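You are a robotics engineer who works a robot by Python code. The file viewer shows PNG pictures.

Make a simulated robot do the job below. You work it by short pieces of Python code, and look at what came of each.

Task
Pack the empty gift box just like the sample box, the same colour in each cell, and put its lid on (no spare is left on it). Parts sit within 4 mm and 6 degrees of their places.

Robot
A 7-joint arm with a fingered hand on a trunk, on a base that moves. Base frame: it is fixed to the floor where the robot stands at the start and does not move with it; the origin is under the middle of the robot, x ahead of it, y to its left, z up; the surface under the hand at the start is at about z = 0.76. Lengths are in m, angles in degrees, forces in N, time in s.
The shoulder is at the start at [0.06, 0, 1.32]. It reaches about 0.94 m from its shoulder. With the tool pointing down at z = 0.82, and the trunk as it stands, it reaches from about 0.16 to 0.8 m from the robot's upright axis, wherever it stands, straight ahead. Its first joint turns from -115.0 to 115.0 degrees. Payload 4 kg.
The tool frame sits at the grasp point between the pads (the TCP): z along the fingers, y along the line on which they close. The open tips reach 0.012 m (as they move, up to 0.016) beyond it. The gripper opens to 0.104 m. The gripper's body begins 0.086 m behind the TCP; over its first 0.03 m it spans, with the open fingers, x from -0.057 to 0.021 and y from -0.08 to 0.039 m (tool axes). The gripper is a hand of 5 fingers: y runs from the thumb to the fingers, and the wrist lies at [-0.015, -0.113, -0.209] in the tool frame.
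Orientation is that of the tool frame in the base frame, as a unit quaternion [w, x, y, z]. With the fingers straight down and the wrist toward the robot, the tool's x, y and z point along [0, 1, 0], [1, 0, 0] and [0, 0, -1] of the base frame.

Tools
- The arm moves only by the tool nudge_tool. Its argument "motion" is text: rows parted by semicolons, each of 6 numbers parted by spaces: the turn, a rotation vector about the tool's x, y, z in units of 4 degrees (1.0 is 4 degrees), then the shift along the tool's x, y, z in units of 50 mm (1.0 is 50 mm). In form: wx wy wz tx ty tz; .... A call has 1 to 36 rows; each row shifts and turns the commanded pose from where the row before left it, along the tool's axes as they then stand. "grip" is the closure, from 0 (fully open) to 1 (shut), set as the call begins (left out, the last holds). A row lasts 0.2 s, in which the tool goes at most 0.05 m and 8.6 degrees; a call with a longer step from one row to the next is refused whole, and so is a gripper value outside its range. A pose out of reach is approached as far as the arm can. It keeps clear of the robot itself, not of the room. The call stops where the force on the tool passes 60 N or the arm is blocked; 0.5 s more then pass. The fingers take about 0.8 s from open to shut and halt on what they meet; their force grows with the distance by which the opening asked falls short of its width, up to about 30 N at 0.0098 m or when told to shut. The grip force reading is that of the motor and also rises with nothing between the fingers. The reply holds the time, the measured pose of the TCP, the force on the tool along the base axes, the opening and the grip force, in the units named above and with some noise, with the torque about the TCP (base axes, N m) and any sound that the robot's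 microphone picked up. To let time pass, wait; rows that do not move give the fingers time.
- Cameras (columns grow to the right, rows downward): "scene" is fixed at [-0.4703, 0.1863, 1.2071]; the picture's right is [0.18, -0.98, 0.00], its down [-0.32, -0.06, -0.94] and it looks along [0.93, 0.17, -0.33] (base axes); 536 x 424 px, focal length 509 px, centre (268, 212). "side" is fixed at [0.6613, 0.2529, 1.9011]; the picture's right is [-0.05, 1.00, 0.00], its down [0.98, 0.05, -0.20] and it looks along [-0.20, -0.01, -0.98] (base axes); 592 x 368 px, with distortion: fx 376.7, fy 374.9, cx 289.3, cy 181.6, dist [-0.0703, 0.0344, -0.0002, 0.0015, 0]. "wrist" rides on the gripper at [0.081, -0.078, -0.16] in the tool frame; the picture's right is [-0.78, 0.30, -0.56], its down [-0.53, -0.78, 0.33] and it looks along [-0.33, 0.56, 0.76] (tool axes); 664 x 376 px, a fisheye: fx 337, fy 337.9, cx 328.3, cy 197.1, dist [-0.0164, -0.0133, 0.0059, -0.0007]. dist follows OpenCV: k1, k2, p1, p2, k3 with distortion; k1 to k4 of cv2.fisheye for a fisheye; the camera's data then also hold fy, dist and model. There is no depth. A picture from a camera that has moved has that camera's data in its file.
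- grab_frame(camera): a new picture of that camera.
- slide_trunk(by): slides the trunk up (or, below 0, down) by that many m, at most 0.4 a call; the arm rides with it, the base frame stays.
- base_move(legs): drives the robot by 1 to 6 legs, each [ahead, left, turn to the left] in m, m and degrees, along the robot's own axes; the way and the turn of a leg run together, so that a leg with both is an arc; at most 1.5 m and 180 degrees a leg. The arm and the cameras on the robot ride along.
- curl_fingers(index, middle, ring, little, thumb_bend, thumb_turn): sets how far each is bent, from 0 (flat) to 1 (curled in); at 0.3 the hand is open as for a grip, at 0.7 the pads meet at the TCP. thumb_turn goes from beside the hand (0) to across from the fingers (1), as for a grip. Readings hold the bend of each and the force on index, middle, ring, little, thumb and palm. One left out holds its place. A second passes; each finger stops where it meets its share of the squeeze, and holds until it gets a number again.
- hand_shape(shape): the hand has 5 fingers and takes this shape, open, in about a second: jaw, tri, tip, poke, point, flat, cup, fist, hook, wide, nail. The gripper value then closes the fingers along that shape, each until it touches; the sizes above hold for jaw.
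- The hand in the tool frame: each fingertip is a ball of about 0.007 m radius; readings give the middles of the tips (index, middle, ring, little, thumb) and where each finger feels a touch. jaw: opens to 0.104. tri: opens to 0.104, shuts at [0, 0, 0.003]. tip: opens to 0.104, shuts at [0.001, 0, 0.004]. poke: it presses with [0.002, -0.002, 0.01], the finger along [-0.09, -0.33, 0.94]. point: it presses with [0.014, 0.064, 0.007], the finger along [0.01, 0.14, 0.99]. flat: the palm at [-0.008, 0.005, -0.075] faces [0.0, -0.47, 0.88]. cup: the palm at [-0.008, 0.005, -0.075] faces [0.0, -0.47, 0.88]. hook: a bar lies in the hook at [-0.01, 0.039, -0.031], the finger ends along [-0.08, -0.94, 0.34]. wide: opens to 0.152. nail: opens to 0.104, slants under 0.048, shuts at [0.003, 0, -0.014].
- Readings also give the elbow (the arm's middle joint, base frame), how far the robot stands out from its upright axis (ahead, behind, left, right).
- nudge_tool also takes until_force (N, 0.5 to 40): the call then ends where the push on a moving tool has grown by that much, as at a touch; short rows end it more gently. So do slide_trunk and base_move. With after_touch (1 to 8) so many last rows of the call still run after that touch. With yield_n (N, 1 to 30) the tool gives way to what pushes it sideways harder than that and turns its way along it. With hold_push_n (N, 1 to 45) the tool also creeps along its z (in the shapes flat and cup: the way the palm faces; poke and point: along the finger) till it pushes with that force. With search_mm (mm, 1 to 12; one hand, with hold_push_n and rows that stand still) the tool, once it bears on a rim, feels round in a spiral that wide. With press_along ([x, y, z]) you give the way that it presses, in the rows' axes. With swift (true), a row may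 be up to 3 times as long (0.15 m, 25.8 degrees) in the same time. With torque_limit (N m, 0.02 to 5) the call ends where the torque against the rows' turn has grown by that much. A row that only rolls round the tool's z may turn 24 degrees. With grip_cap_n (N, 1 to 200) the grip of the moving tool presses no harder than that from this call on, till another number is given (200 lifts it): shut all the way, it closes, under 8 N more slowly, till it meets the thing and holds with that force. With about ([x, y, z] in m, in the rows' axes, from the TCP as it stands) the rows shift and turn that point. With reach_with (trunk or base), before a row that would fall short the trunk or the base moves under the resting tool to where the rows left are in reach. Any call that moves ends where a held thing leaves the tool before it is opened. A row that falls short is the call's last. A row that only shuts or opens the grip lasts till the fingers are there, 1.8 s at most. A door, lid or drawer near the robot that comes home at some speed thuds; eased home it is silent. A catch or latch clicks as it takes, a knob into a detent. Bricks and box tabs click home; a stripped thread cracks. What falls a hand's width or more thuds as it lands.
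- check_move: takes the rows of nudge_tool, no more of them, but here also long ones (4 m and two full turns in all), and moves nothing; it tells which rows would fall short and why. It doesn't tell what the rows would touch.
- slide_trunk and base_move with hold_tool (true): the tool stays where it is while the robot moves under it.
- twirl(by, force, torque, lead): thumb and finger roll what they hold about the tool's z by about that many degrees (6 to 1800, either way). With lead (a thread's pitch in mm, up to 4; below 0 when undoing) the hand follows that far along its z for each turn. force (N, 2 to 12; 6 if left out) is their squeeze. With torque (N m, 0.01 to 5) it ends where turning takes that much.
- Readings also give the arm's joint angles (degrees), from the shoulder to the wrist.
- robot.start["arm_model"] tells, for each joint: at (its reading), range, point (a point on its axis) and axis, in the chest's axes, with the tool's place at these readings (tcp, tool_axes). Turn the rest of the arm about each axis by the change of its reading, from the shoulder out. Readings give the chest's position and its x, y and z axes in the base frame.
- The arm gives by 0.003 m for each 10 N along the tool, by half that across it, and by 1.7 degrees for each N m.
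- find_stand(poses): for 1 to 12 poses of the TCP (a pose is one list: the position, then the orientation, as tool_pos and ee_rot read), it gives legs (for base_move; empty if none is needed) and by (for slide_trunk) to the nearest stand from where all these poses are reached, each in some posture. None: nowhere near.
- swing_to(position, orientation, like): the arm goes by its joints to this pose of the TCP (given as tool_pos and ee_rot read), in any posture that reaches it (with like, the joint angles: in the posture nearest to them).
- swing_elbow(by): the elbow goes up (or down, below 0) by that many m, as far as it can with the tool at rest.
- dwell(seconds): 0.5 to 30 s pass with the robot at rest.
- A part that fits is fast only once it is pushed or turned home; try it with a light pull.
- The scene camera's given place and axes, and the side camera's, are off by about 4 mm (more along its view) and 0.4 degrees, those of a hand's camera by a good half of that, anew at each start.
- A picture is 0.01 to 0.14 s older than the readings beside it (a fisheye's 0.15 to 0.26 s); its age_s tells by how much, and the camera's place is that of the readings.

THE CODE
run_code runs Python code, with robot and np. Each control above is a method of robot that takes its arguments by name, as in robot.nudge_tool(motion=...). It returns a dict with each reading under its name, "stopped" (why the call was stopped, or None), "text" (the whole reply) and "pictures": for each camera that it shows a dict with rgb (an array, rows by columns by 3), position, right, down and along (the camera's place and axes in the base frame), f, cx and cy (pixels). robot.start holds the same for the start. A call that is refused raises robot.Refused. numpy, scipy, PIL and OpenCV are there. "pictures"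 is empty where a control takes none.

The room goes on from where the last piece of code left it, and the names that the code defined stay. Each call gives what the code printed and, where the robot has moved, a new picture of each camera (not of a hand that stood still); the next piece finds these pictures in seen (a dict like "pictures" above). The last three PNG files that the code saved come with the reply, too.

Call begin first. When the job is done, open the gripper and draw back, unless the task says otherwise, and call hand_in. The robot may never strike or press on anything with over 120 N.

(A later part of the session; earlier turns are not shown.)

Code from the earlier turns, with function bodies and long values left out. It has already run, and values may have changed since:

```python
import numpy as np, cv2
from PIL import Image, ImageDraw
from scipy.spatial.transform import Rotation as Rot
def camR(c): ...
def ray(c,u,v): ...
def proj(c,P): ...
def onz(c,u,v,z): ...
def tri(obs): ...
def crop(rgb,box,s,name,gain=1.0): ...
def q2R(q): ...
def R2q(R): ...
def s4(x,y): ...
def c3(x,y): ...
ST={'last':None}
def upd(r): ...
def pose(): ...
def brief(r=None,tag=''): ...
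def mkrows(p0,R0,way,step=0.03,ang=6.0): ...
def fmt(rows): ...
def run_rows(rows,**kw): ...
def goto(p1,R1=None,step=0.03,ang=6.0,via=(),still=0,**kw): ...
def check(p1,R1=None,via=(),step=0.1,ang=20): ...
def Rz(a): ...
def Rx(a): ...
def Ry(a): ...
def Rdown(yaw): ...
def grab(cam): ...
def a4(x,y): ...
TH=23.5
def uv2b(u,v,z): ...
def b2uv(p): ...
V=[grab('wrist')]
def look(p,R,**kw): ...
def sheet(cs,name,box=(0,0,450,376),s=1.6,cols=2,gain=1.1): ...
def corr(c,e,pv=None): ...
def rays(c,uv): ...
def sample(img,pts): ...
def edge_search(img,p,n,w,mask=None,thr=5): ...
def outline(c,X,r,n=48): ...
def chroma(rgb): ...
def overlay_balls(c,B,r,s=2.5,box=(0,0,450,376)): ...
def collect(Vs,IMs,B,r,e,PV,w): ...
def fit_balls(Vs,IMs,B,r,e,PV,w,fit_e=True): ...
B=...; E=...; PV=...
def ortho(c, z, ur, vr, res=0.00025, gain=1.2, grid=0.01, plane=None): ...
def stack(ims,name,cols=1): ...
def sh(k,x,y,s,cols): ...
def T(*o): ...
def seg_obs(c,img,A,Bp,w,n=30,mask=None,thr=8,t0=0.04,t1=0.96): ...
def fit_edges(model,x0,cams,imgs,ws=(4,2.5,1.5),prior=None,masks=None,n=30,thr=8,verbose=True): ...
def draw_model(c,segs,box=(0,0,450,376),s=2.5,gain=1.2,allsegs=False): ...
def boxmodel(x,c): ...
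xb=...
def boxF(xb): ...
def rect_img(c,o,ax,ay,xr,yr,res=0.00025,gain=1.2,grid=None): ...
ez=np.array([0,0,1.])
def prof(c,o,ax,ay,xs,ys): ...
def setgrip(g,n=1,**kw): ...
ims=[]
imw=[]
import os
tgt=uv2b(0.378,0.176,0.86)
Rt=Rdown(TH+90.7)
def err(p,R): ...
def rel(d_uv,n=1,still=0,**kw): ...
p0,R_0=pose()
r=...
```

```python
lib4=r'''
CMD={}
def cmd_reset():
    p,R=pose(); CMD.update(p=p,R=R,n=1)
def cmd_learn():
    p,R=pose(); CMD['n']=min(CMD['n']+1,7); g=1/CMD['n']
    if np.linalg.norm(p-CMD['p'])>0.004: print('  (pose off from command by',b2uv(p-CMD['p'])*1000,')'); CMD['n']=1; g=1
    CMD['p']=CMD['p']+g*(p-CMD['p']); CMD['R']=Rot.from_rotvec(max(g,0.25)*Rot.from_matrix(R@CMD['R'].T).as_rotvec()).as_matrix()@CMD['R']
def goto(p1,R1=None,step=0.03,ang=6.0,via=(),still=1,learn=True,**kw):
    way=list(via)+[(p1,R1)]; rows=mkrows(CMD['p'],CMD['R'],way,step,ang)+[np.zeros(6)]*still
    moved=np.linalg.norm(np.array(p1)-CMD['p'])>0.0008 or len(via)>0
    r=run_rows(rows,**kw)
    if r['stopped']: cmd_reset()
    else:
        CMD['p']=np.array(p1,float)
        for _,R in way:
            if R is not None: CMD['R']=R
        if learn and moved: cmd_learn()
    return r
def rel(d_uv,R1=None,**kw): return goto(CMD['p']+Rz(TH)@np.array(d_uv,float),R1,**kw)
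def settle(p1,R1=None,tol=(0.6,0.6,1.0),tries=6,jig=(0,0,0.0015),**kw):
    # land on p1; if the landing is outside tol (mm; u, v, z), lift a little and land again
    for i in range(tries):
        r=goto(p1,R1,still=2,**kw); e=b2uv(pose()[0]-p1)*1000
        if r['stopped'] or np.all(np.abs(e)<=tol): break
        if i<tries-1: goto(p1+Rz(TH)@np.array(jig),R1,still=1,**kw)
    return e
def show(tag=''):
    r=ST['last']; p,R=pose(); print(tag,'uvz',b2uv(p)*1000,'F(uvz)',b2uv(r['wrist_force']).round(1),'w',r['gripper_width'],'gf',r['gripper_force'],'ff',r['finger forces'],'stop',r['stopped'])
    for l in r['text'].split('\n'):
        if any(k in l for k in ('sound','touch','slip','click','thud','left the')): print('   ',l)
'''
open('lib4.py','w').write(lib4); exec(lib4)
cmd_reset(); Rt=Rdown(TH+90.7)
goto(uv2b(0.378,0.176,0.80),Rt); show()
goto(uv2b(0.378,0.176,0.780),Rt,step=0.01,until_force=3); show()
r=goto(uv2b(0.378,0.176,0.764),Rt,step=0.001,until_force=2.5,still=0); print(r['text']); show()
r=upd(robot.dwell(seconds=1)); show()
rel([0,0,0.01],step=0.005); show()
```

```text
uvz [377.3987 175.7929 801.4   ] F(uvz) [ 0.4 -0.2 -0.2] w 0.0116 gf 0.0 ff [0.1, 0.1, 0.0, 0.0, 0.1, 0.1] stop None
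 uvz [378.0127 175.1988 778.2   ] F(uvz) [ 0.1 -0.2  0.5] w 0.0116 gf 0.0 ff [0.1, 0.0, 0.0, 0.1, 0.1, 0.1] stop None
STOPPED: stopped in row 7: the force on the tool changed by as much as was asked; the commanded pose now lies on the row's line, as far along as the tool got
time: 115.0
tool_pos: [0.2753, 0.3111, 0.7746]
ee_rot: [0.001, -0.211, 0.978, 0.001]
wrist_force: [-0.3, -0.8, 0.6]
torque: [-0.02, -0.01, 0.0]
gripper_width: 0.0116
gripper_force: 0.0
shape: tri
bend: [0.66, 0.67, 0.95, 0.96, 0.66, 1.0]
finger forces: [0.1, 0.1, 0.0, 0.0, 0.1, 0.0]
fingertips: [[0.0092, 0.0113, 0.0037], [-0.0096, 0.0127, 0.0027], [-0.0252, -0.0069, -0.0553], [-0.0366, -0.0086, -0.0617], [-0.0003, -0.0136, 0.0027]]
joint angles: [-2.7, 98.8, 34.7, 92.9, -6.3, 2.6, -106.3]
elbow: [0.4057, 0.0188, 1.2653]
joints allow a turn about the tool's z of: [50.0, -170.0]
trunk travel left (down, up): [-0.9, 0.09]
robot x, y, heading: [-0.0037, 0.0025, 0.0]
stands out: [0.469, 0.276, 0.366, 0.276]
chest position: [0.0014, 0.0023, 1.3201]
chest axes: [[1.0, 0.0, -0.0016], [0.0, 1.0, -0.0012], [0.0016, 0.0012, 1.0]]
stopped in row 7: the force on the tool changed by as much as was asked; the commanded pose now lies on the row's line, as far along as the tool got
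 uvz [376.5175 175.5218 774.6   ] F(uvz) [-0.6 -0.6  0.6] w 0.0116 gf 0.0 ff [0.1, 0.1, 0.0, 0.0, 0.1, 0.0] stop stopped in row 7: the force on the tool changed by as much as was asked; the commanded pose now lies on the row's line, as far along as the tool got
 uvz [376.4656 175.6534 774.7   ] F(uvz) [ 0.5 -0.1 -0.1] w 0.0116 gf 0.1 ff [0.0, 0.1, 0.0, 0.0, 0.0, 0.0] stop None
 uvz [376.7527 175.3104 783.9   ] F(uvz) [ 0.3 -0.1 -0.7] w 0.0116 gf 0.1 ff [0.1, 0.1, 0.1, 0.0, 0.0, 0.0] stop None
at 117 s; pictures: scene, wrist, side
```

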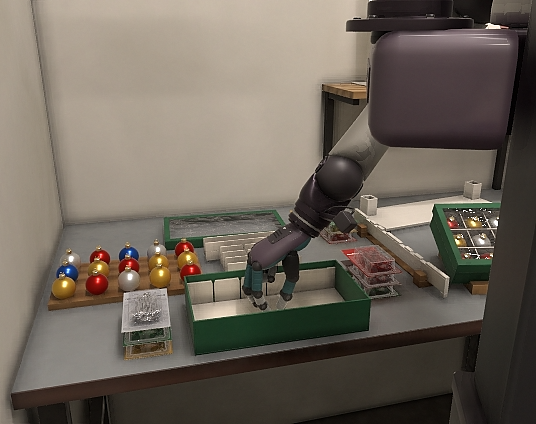

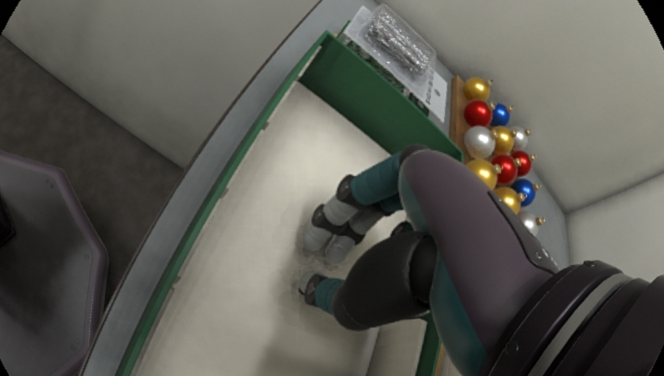

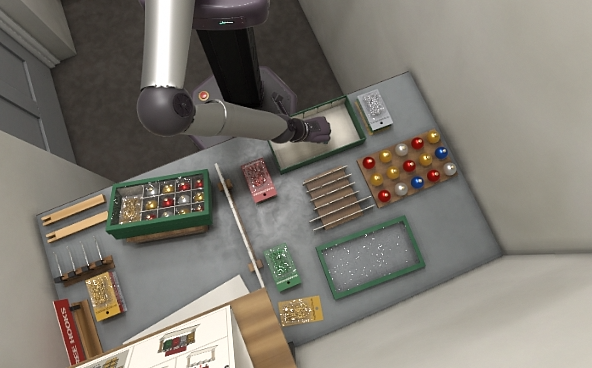

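```python
for k in range(2):
    r=goto(uv2b(0.378,0.176,0.764),Rt,step=0.001,until_force=4.5,still=0); show()
    r=upd(robot.dwell(seconds=1)); show()
    goto(uv2b(0.378,0.176,0.782),Rt,step=0.005)
goto(uv2b(0.378,0.176,0.86),Rt); show()
```

```text
STOPPED: stopped in row 14: the force on the tool changed by as much as was asked; the commanded pose now lies on the row's line, as far along as the tool got
 uvz [378.4513 176.2075 774.7   ] F(uvz) [0.5 0.3 1.4] w 0.0104 gf 0.1 ff [0.1, 0.0, 0.0, 0.0, 1.6, 0.1] stop stopped in row 14: the force on the tool changed by as much as was asked; the commanded pose now lies on the row's line, as far along as the tool got
    touch: [-, -, -, -, [0.0029, -0.0158, 0.012]]
 uvz [378.6746 176.2195 774.8   ] F(uvz) [-0.1  0.2  1.5] w 0.0109 gf 0.0 ff [0.0, 0.1, 0.0, 0.1, 1.7, 0.0] stop None
    touch: [-, -, -, -, [0.0025, -0.0169, 0.0123]]
STOPPED: stopped in row 11: the force on the tool changed by as much as was asked; the commanded pose now lies on the row's line, as far along as the tool got
 uvz [378.4633 175.9842 774.7   ] F(uvz) [ 1.2 -0.3  0.3] w 0.0109 gf 0.0 ff [0.0, 0.0, 0.0, 0.0, 0.2, 0.0] stop stopped in row 11: the force on the tool changed by as much as was asked; the commanded pose now lies on the row's line, as far along as the tool got
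 uvz [378.3317 175.9324 774.8   ] F(uvz) [-0.4 -0.1 -0.4] w 0.0116 gf 0.1 ff [0.0, 0.1, 0.0, 0.1, 0.1, 0.1] stop None
 uvz [377.2631 177.4875 858.3   ] F(uvz) [ 0.4 -0.1 -0.4] w 0.0116 gf 0.1 ff [0.0, 0.0, 0.0, 0.1, 0.1, 0.0] stop None
at 128 s; pictures: scene, wrist, side
```

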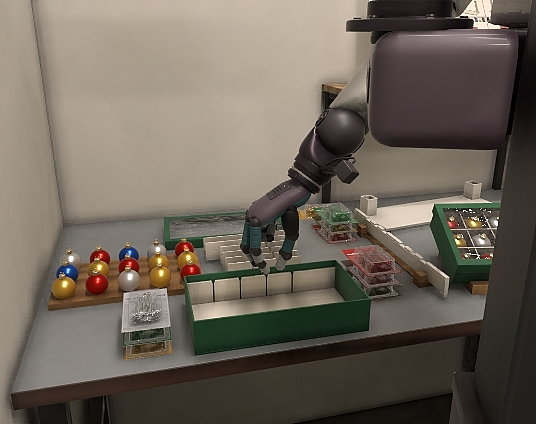

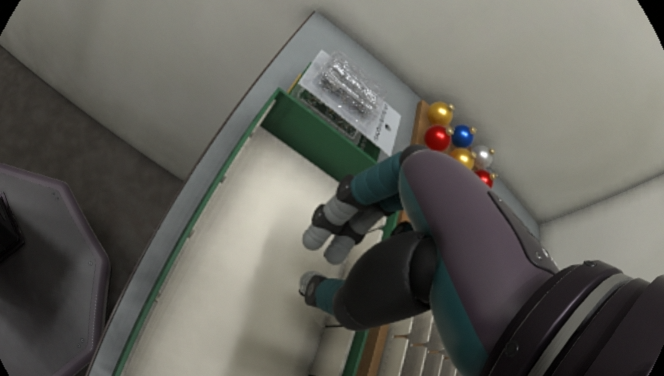

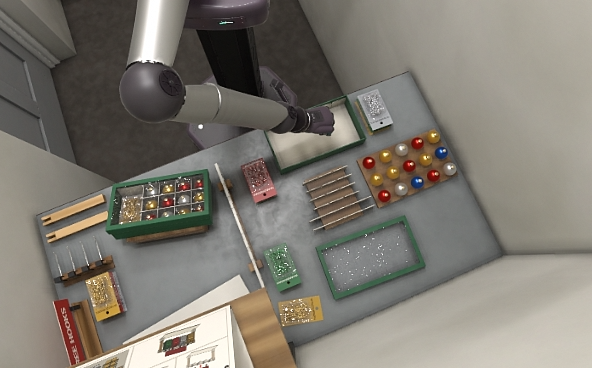

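```python
E0=E.copy(); DZ=0.0025
Rc=camR(V[1]); E=E0.copy(); E[3:]+=Rc@np.array([0,0,DZ]); print(E)
VC=[corr(c,E,PV[i]) for i,c in enumerate(V)]
xb[5]+=DZ; xb[7]+=DZ; B=B+[0,0,DZ]
def snap(dw=0.5):
    if dw: upd(robot.dwell(seconds=dw))
    g=robot.grab_frame(camera='wrist'); c=corr(g['pictures']['wrist'],E); r=g if 'tool_pos' in g else ST['last']
    c['tool_pos']=np.array(r['tool_pos']); c['ee_rot']=r['ee_rot']; c['tips']=np.array(ST['last']['fingertips'])
    # tool pose from the camera's data (finer than the rounded quaternion)
    return c
SP={1:(0.5122,0.1593),2:(0.5402,0.1602),3:(0.5682,0.1611),4:(0.5961,0.1619),5:(0.6242,0.1624),6:(0.6521,0.1632)}; SA=1.63
setgrip(0.8); setgrip(0.92,2)
Rp=Rdown(TH+SA)
goto(uv2b(*SP[1],0.86),Rp); e=settle(uv2b(*SP[1],0.822),Rp); show(); print(e,ST['last']['fingertips'],ST['last']['joint angles'])
c=snap()
def draw_tips(im,c,box,s,r=0.007,idx=(0,1,4)):
    d=ImageDraw.Draw(im); R=q2R(c['ee_rot'])
    for k in idx:
        p,_=outline(c,c['tool_pos']+R@c['tips'][k],r,24)
        for q in p: x,y=(q[0]-box[0]+.5)*s,(q[1]-box[1]+.5)*s; d.ellipse([x-1,y-1,x+1,y+1],fill=(0,255,0))
    return im
def stripsegs(k,z=0.805):
    L=0.1465 if k<5 else 0.199; d=Rz(TH+SA)@np.array([0,1,0]); o=uv2b(*SP[k],z); return [(o-d*L/2,o+d*L/2,True)]
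box=(130,130,450,376)
draw_tips(draw_model(c,sum([stripsegs(k) for k in SP],[]),box,4.5),c,box,4.5).save('a.png')
```

```text
[-0.0012  0.0018  0.0037  0.     -0.0024 -0.003 ]
 uvz [512.3631 159.4178 821.8   ] F(uvz) [0.  0.5 0.1] w 0.0087 gf 0.0 ff [0.0, 0.0, 0.1, 0.0, 0.0, 0.1] stop None
[ 0.1631  0.1178 -0.2   ] [[0.0086, 0.0113, 0.0041], [-0.0096, 0.0104, 0.0042], [-0.0252, -0.0069, -0.0553], [-0.0364, -0.0082, -0.0621], [0.0002, -0.0121, 0.0028]] [-5.6, 99.7, 48.5, 95.1, 27.1, -57.0, -66.5]
at 138 s; pictures: scene, wrist, side, a.png
```

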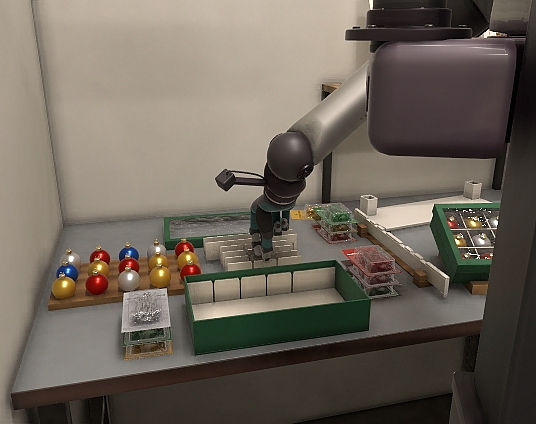

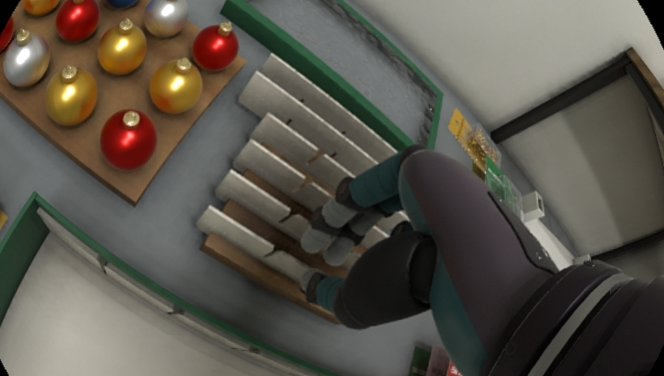

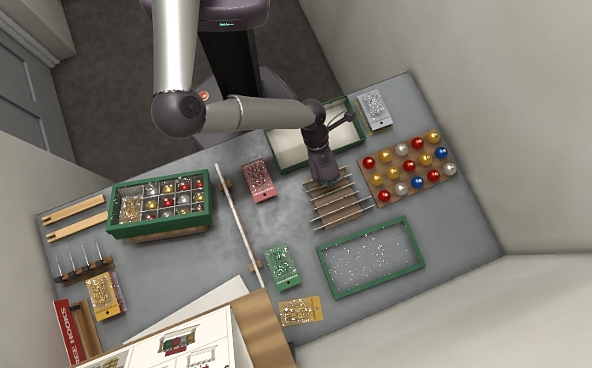

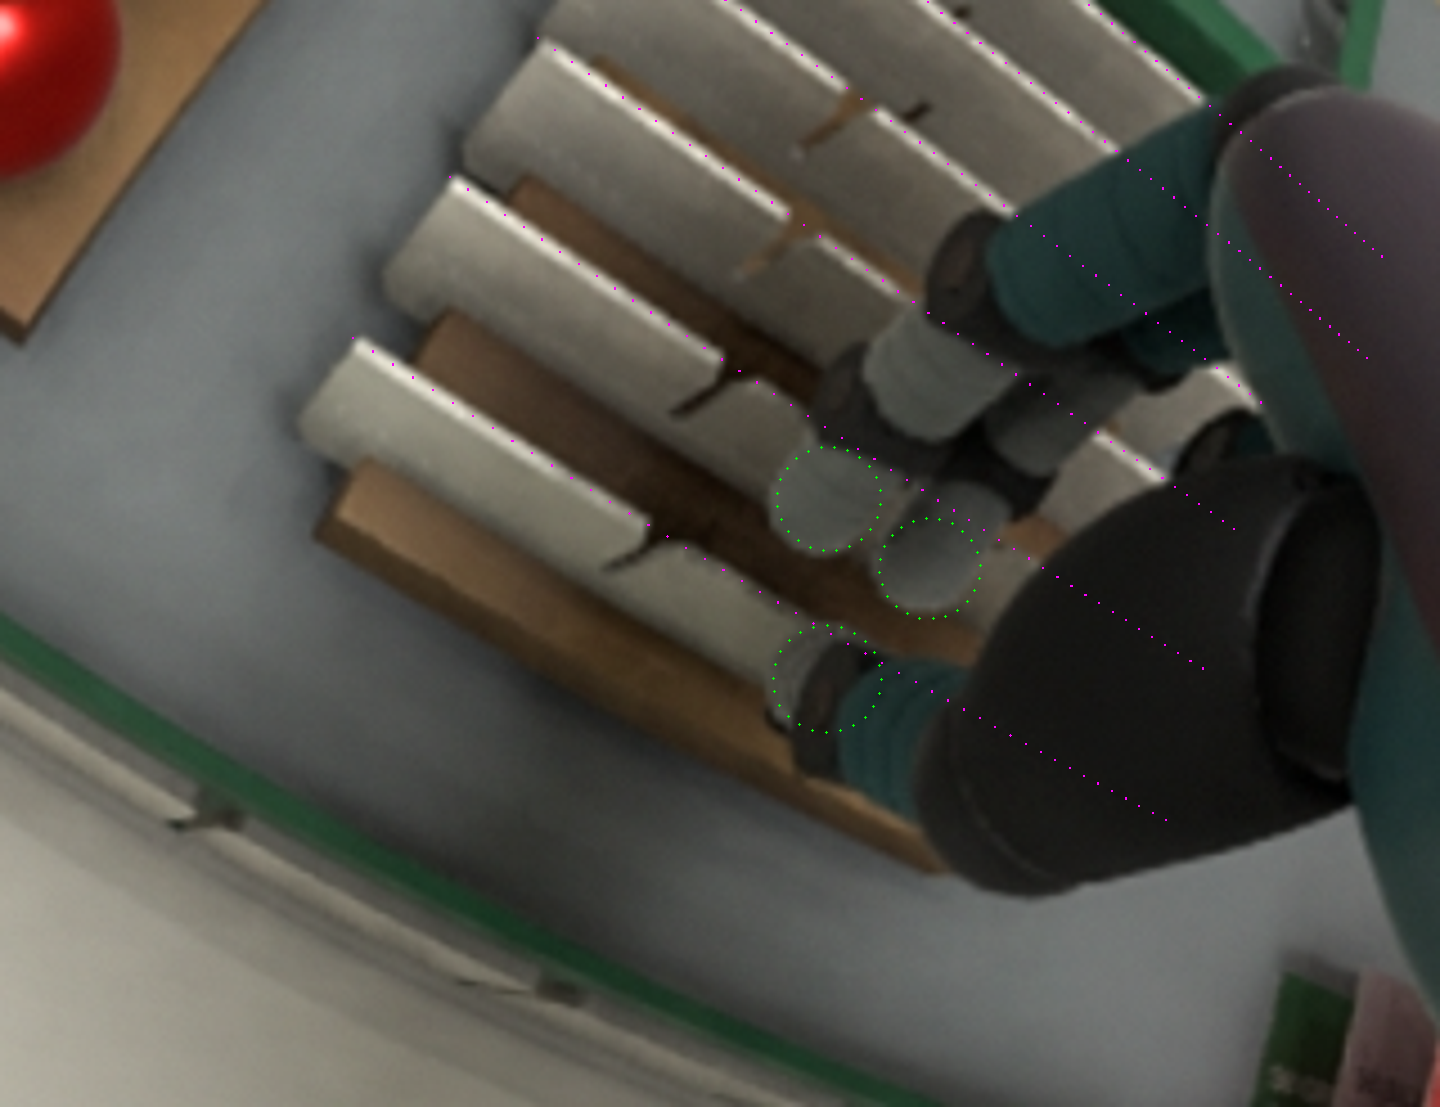

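```python
r=goto(uv2b(SP[1][0],SP[1][1],0.8025),Rp,step=0.003,until_force=3,still=2); show()
c=snap(); draw_tips(draw_model(c,sum([stripsegs(k) for k in SP],[]),box,4.5),c,box,4.5).save('a.png')
```

```text
STOPPED: stopped in row 8: the force on the tool changed by as much as was asked; the commanded pose now lies on the row's line, as far along as the tool got
 uvz [512.0122 160.1156 808.    ] F(uvz) [0.5 1.  1.9] w 0.0086 gf 0.1 ff [0.0, 1.7, 0.0, 0.0, 0.0, 0.0] stop stopped in row 8: the force on the tool changed by as much as was asked; the commanded pose now lies on the row's line, as far along as the tool got
    touch: [-, [-0.0079, 0.0275, 0.0018], -, -, -]
at 140 s; pictures: scene, wrist, side, a.png
```

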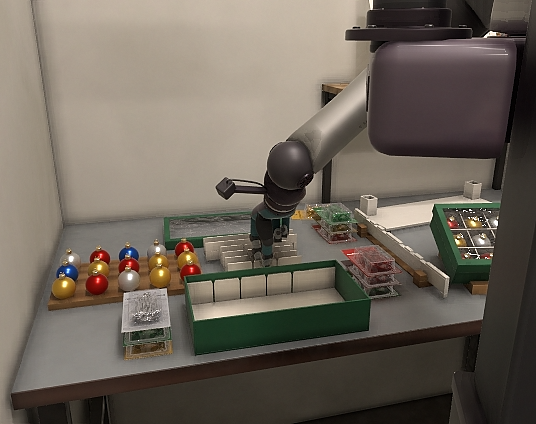

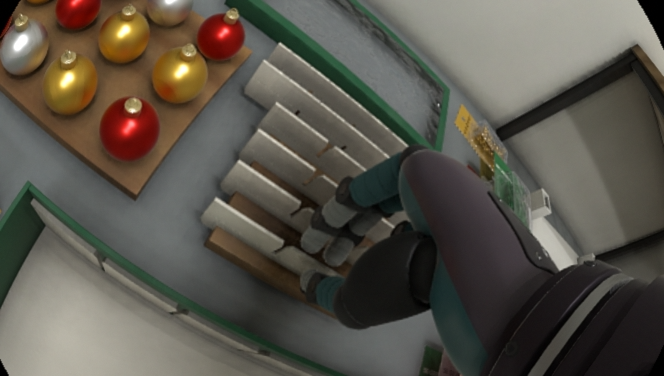

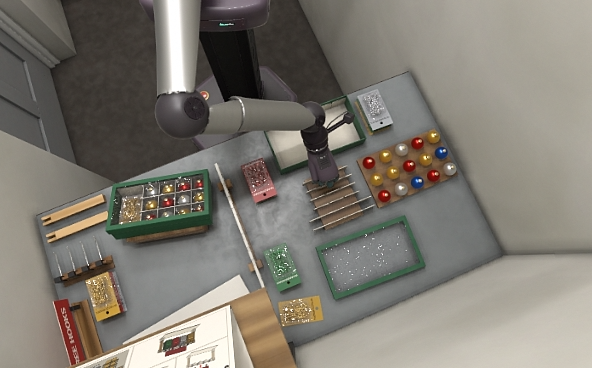

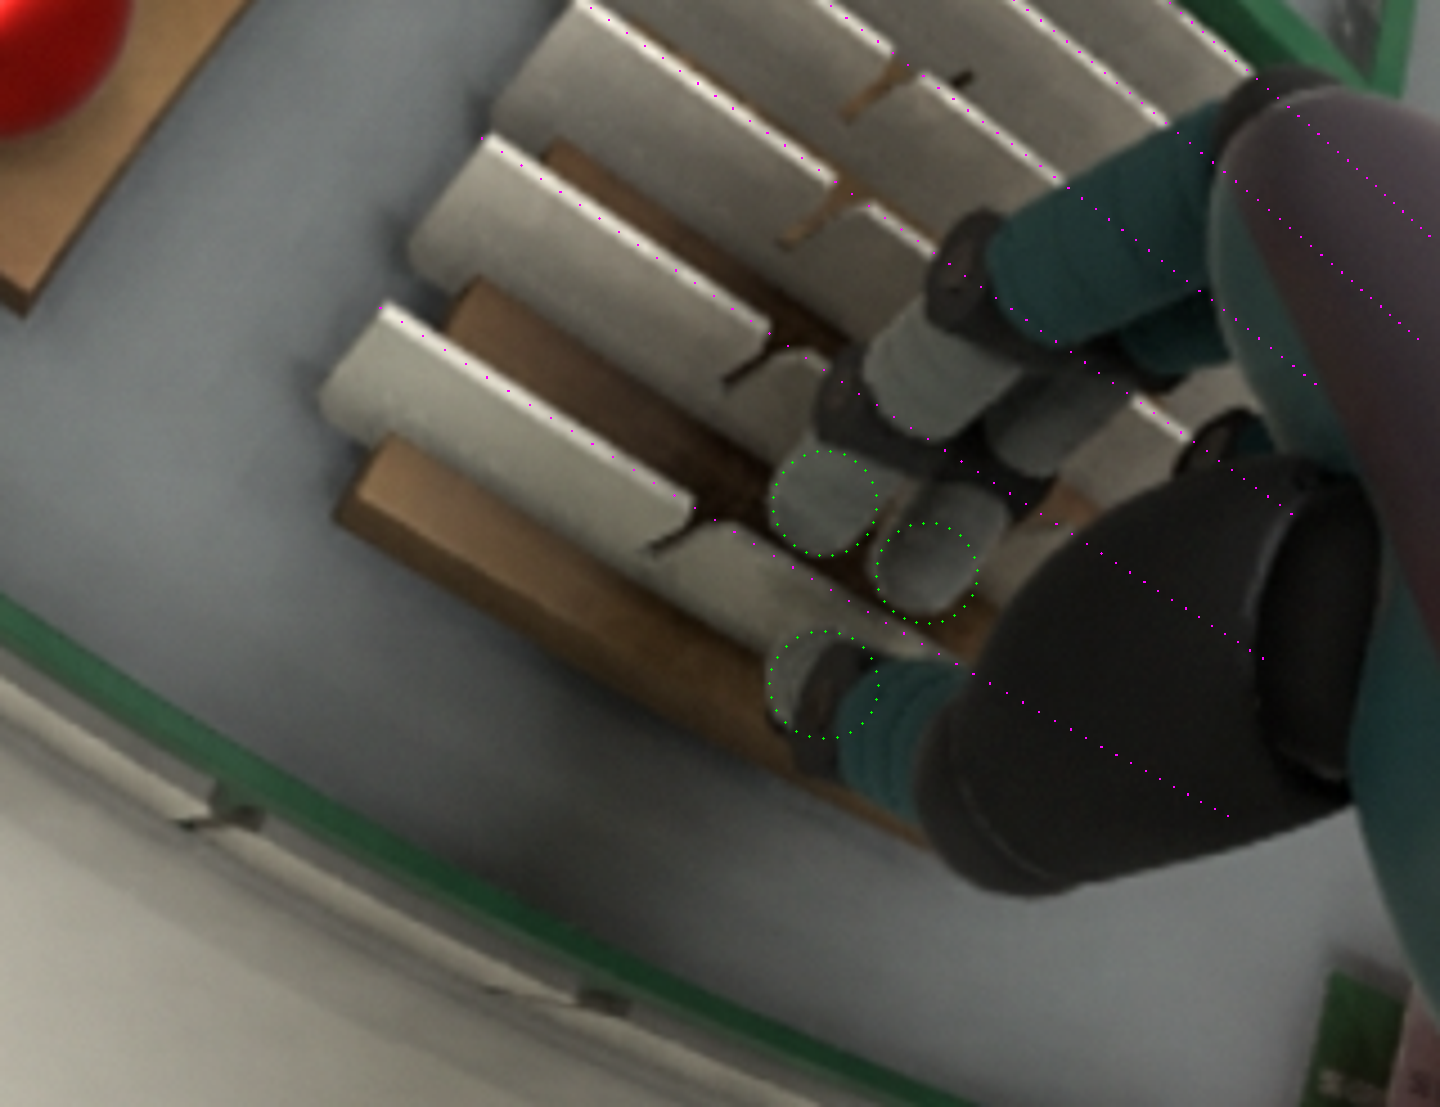

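```python
rel([0,0,0.012],step=0.006)
GR=Rx(-7)@Ry(-10); GP=np.array([0,-0.0005,0.0035])
def grasp_pose(k,z,du=0.0,dv=0.0):
    R=Rdown(TH+SA)@GR; return uv2b(SP[k][0]+du,SP[k][1]+dv,z)-R@GP,R
p,R=grasp_pose(1,0.816,-0.001); e=settle(p,R); print(e)
p,R=grasp_pose(1,0.7985,-0.001); r=goto(p,R,step=0.002,until_force=2.5,still=2); show()
def tips_uv(): 
    p,R=pose(); return np.array([b2uv(p+R@t) for t in np.array(ST['last']['fingertips'])[[0,1,4]]])*1000
print(tips_uv())
c=snap(); draw_tips(draw_model(c,sum([stripsegs(k) for k in SP],[]),box,4.5),c,box,4.5).save('a.png')
```

```text
[-0.1957 -0.4719 -0.5821]
 uvz [512.2315 159.366  802.2   ] F(uvz) [-0.4  0.5 -0.2] w 0.0087 gf 0.1 ff [0.0, 0.1, 0.1, 0.0, 0.0, 0.1] stop None
[[523.9219 167.4138 798.0737]
 [524.8745 150.2982 801.1908]
 [500.5694 158.7849 797.9636]]
at 148 s; pictures: scene, wrist, side, a.png
```

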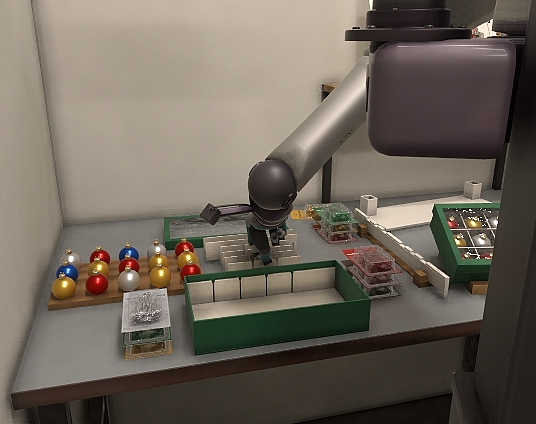

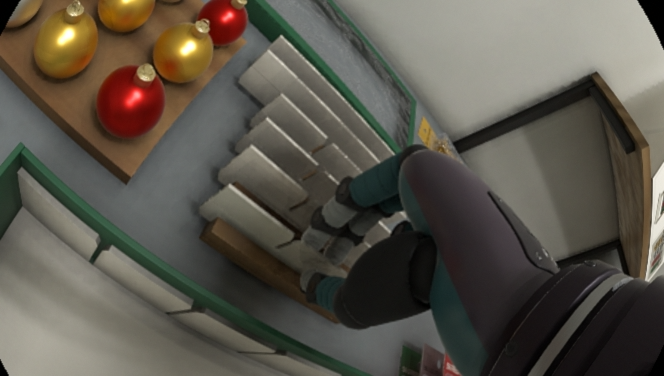

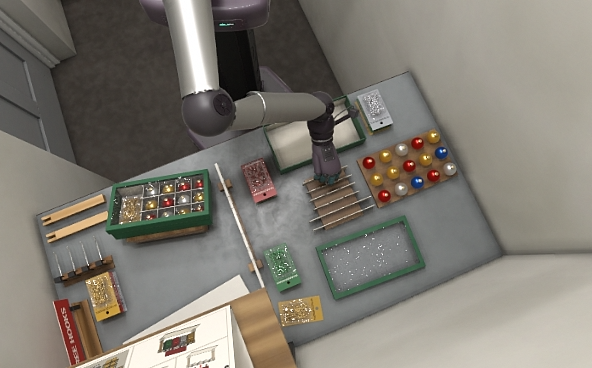

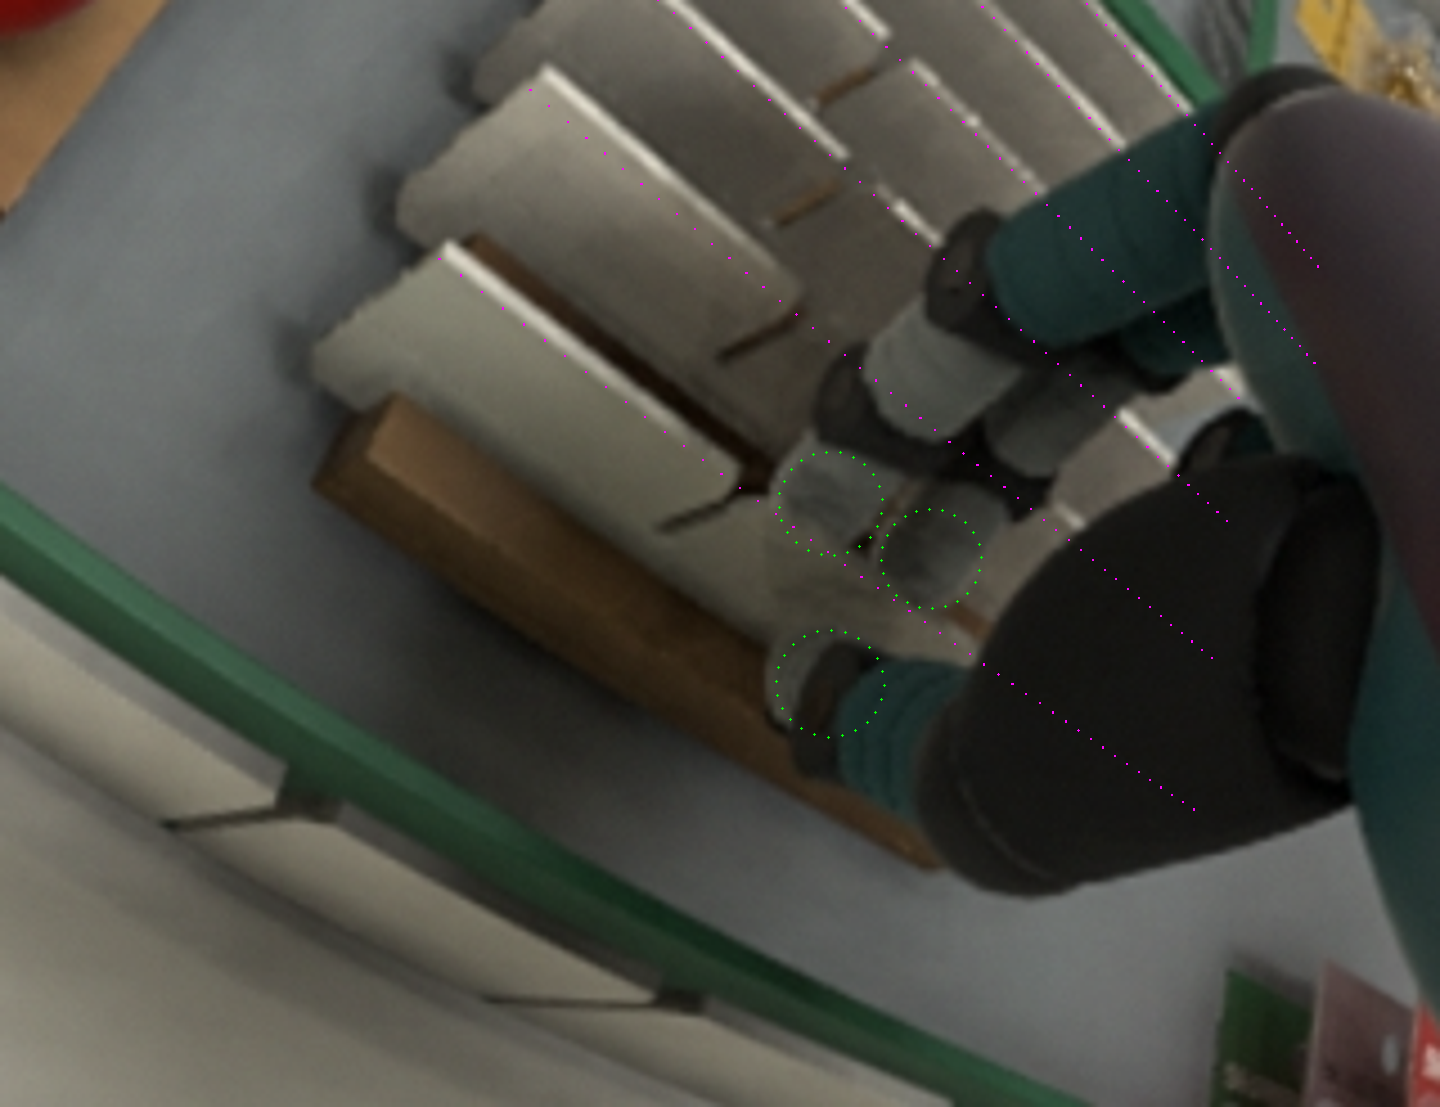

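```python
r=setgrip(1.0,3,grip_cap_n=10); show(); print(tips_uv()); print(r['fingertips'])
c1=snap()
r=rel([0,0,0.008],step=0.002,until_force=5); show()
c2=snap()
stack([draw_model(c,sum([stripsegs(k) for k in SP],[]),box,2.8) for c in (c1,c2)],'a.png',2)
```

```text
uvz [512.072  158.9992 802.1   ] F(uvz) [-0.1  0.3  0.7] w 0.0012 gf 9.8 ff [3.2, 4.9, 0.0, 0.0, 7.9, 0.0] stop None
    touch: [[0.0074, -0.0004, 0.0031], [-0.0092, -0.0001, 0.0026], -, -, [0.0002, -0.0013, 0.0031]]
[[517.8503 165.9443 798.7496]
 [517.8463 148.9087 800.6065]
 [505.1979 158.7403 799.026 ]]
[[0.0074, 0.0055, 0.0028], [-0.0097, 0.0053, 0.0039], [-0.0248, -0.0067, -0.0612], [-0.0355, -0.0072, -0.0681], [0.0003, -0.0072, 0.0022]]
 uvz [511.0074 158.8078 809.9   ] F(uvz) [-0.5 -0.1 -0.7] w 0.0011 gf 9.8 ff [3.1, 4.6, 0.1, 0.0, 8.0, 0.0] stop None
    touch: [[0.0078, 0.0006, 0.0034], [-0.0092, 0.0009, 0.0028], -, -, [-0.0004, -0.0004, 0.0033]]
at 152 s; pictures: scene, wrist, side, a.png
```

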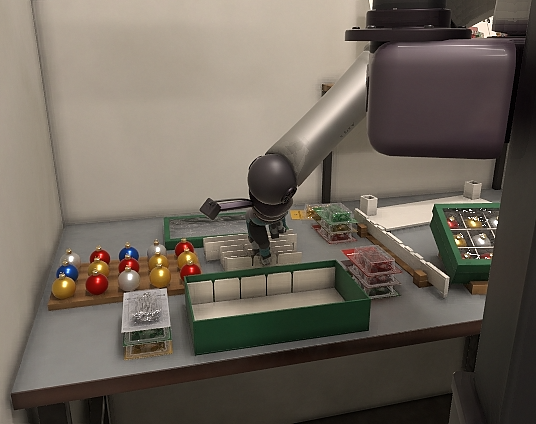

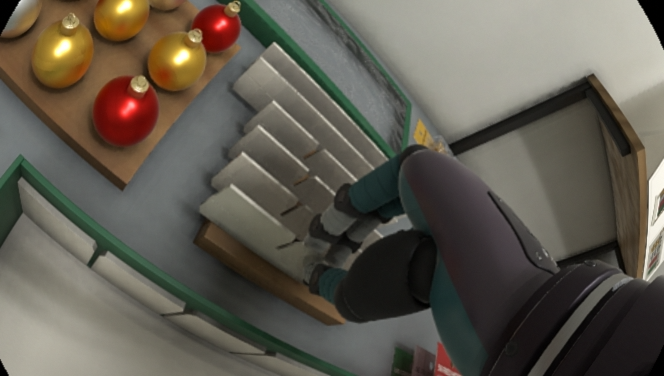

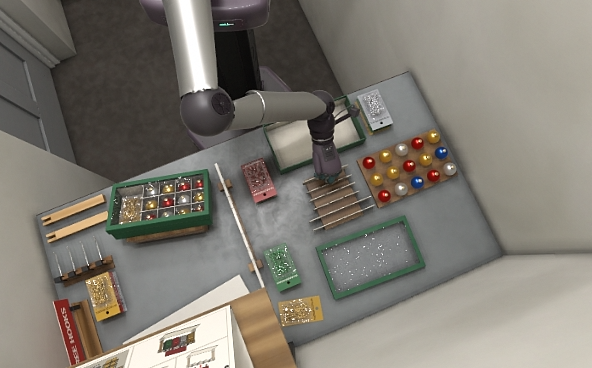

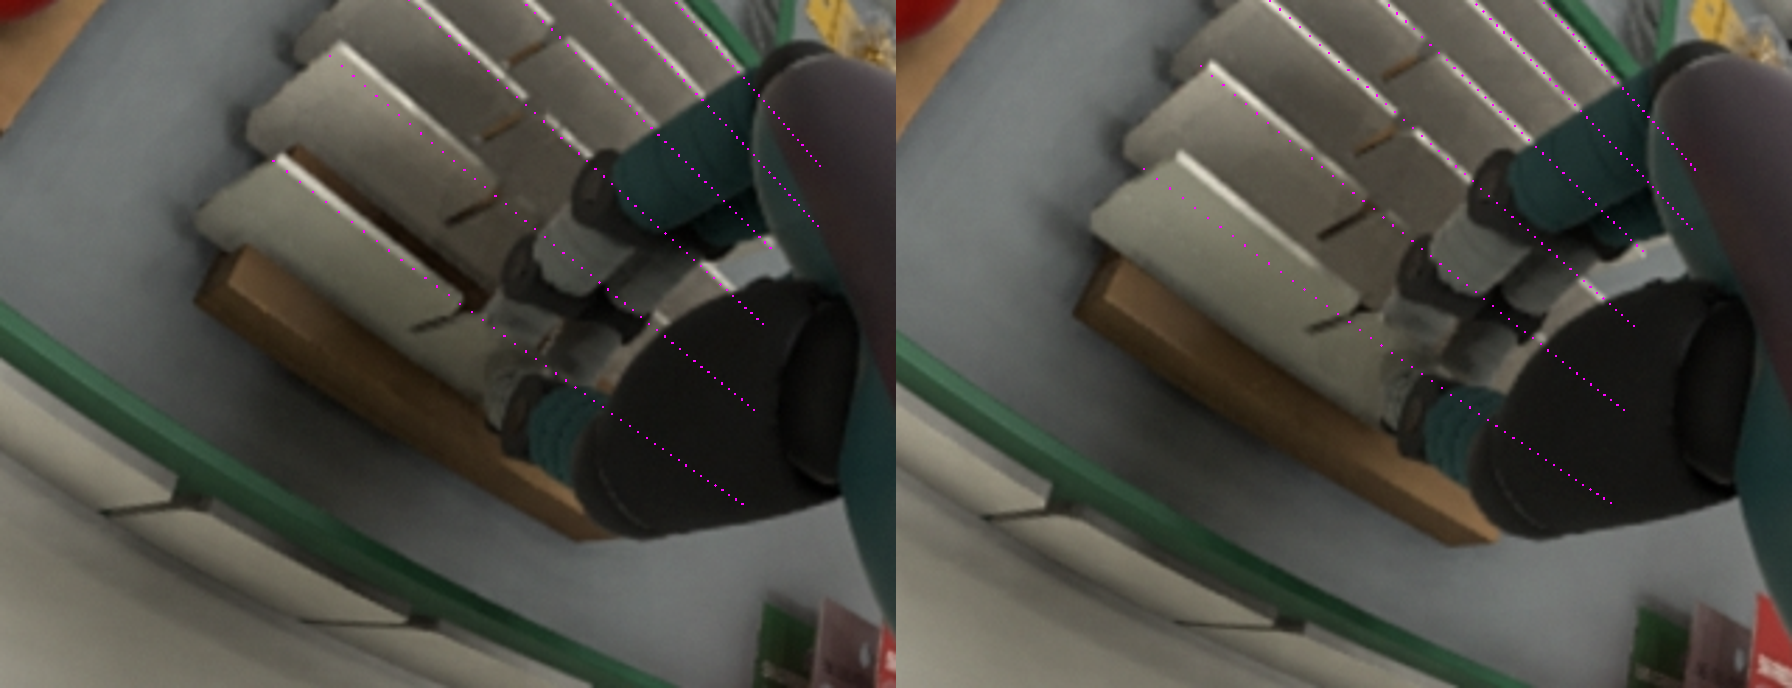

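```python
r=rel([0,0,0.025],step=0.004,until_force=5); show()
r=rel([0,0,0.05],step=0.015); show()
c3_=snap()
Rpl=Rdown(TH+90+xb[2])@GR
o,Rb=boxF(xb)
def boxpt(x,y,z): return o+Rb@np.array([x,y,z])
r=goto(boxpt(0,0.0898,0.885)-Rpl@GP,Rpl,step=0.02,ang=5); show(); print(r['joint angles'],b2uv(r['elbow']))
c4=snap()
stack([crop(c['rgb'],(130,100,450,376),2.8,'a.png',1.2) for c in (c3_,c4)],'a.png',2)
```

```text
uvz [511.3503 159.0949 835.1   ] F(uvz) [-0.4  0.5  0.4] w 0.0012 gf 9.5 ff [3.5, 4.5, 0.0, 0.1, 7.9, 0.0] stop None
    touch: [[0.0088, 0.0015, 0.0033], [-0.0081, 0.0001, 0.0019], -, -, [0.0, -0.002, 0.0029]]
 uvz [511.8088 158.8955 884.5   ] F(uvz) [-0.2  0.3  0. ] w 0.0012 gf 9.7 ff [3.7, 4.5, 0.0, 0.0, 8.3, 0.0] stop None
    touch: [[0.009, 0.0003, 0.0031], [-0.008, 0.0008, 0.0029], -, -, [-0.0014, -0.0018, 0.0027]]
 uvz [374.869  266.5271 887.5   ] F(uvz) [-1.1 -0.4  0.1] w 0.0013 gf 10.2 ff [3.6, 4.4, 0.0, 0.0, 8.0, 0.0] stop None
    touch: [[0.0089, 0.001, 0.003], [-0.0088, 0.0002, 0.0025], -, -, [-0.0009, -0.0022, 0.0026]]
[-10.8, 85.2, 40.2, 108.9, -18.5, -15.3, -84.6] [ 0.3975 -0.1008  1.3443]
at 160 s; pictures: scene, wrist, side, a.png
```

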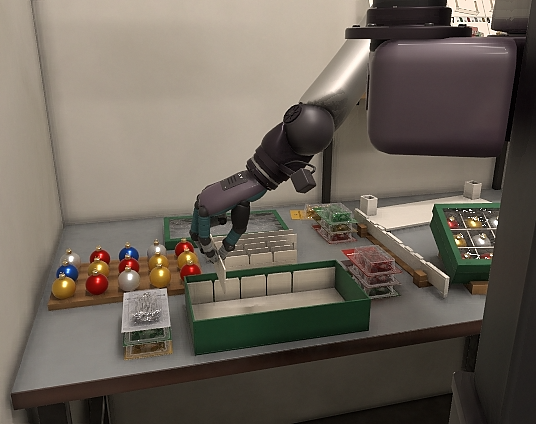

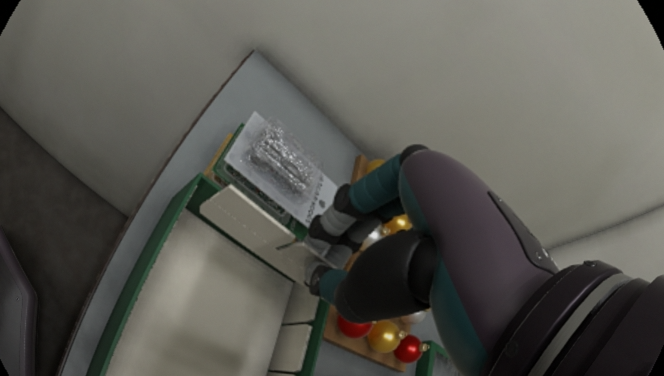

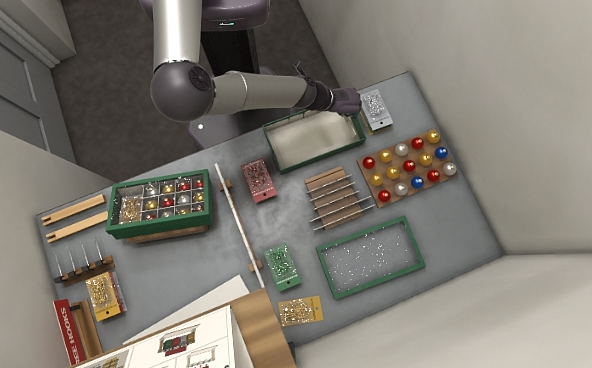

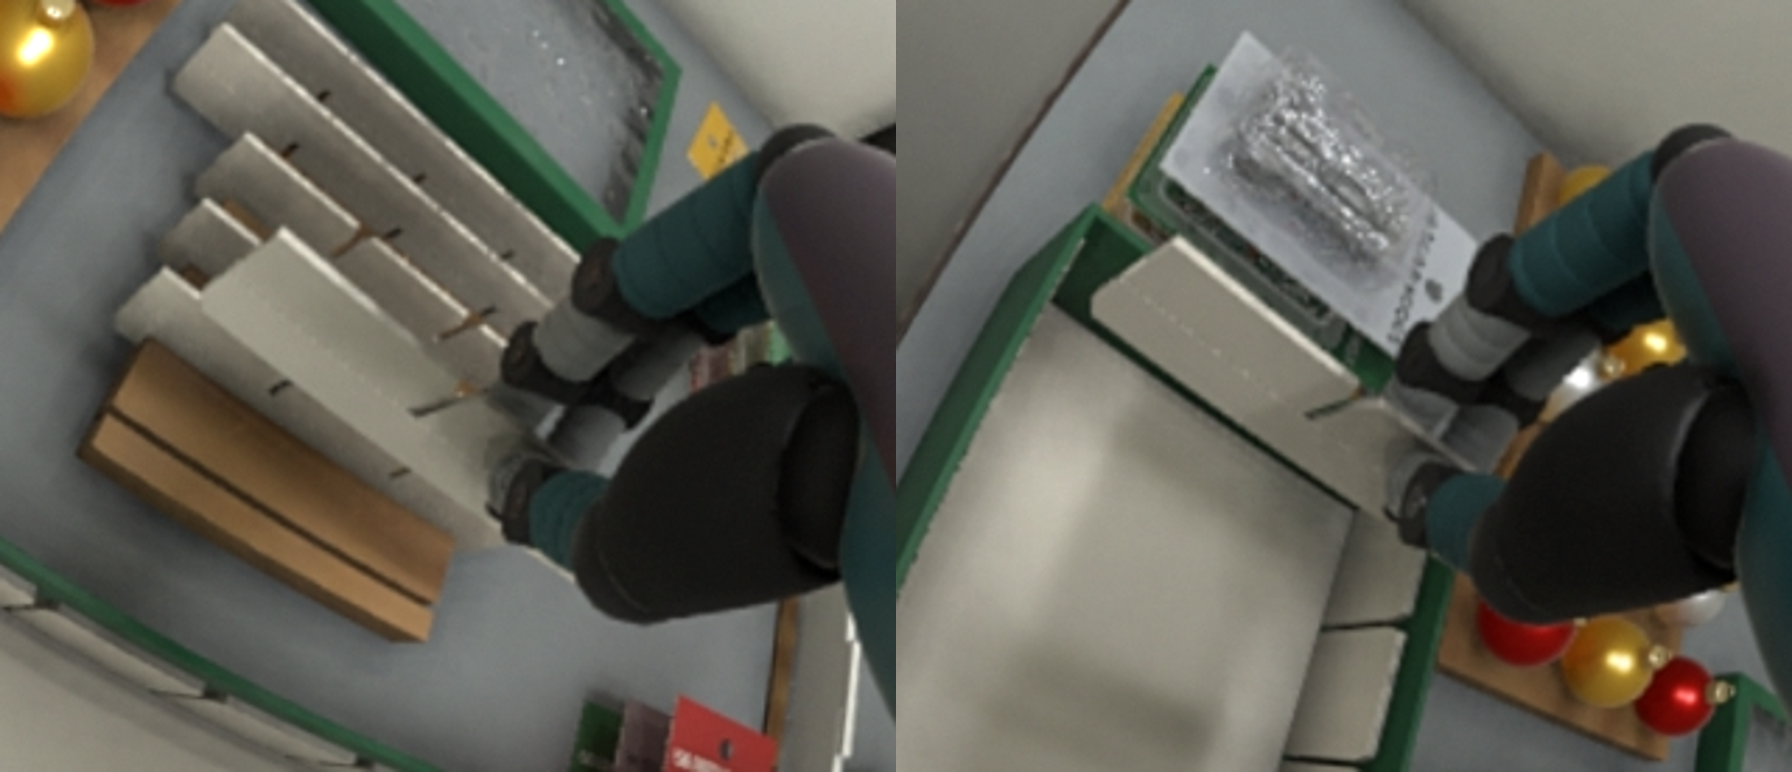

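```python
sc=seen['scene']
crop(sc['rgb'],(170,180,290,310),8,'a.png',1.3)
dS=Rz(TH+SA)@np.array([0,1.,0]); nS=Rz(TH+SA)@np.array([1.,0,0])
ims=[rect_img(cc,uv2b(*SP[k],0)-nS*0.001,-dS,ez,(-0.105,0.105),(0.755,0.812),0.00016,grid=0.01) for cc,k in ((VC[4],1),(c1,1),(VC[1],5),(VC[15],5),(c3_,5))]
stack(ims,'b.png')
```

```text
at 160 s; pictures: a.png, b.png
```

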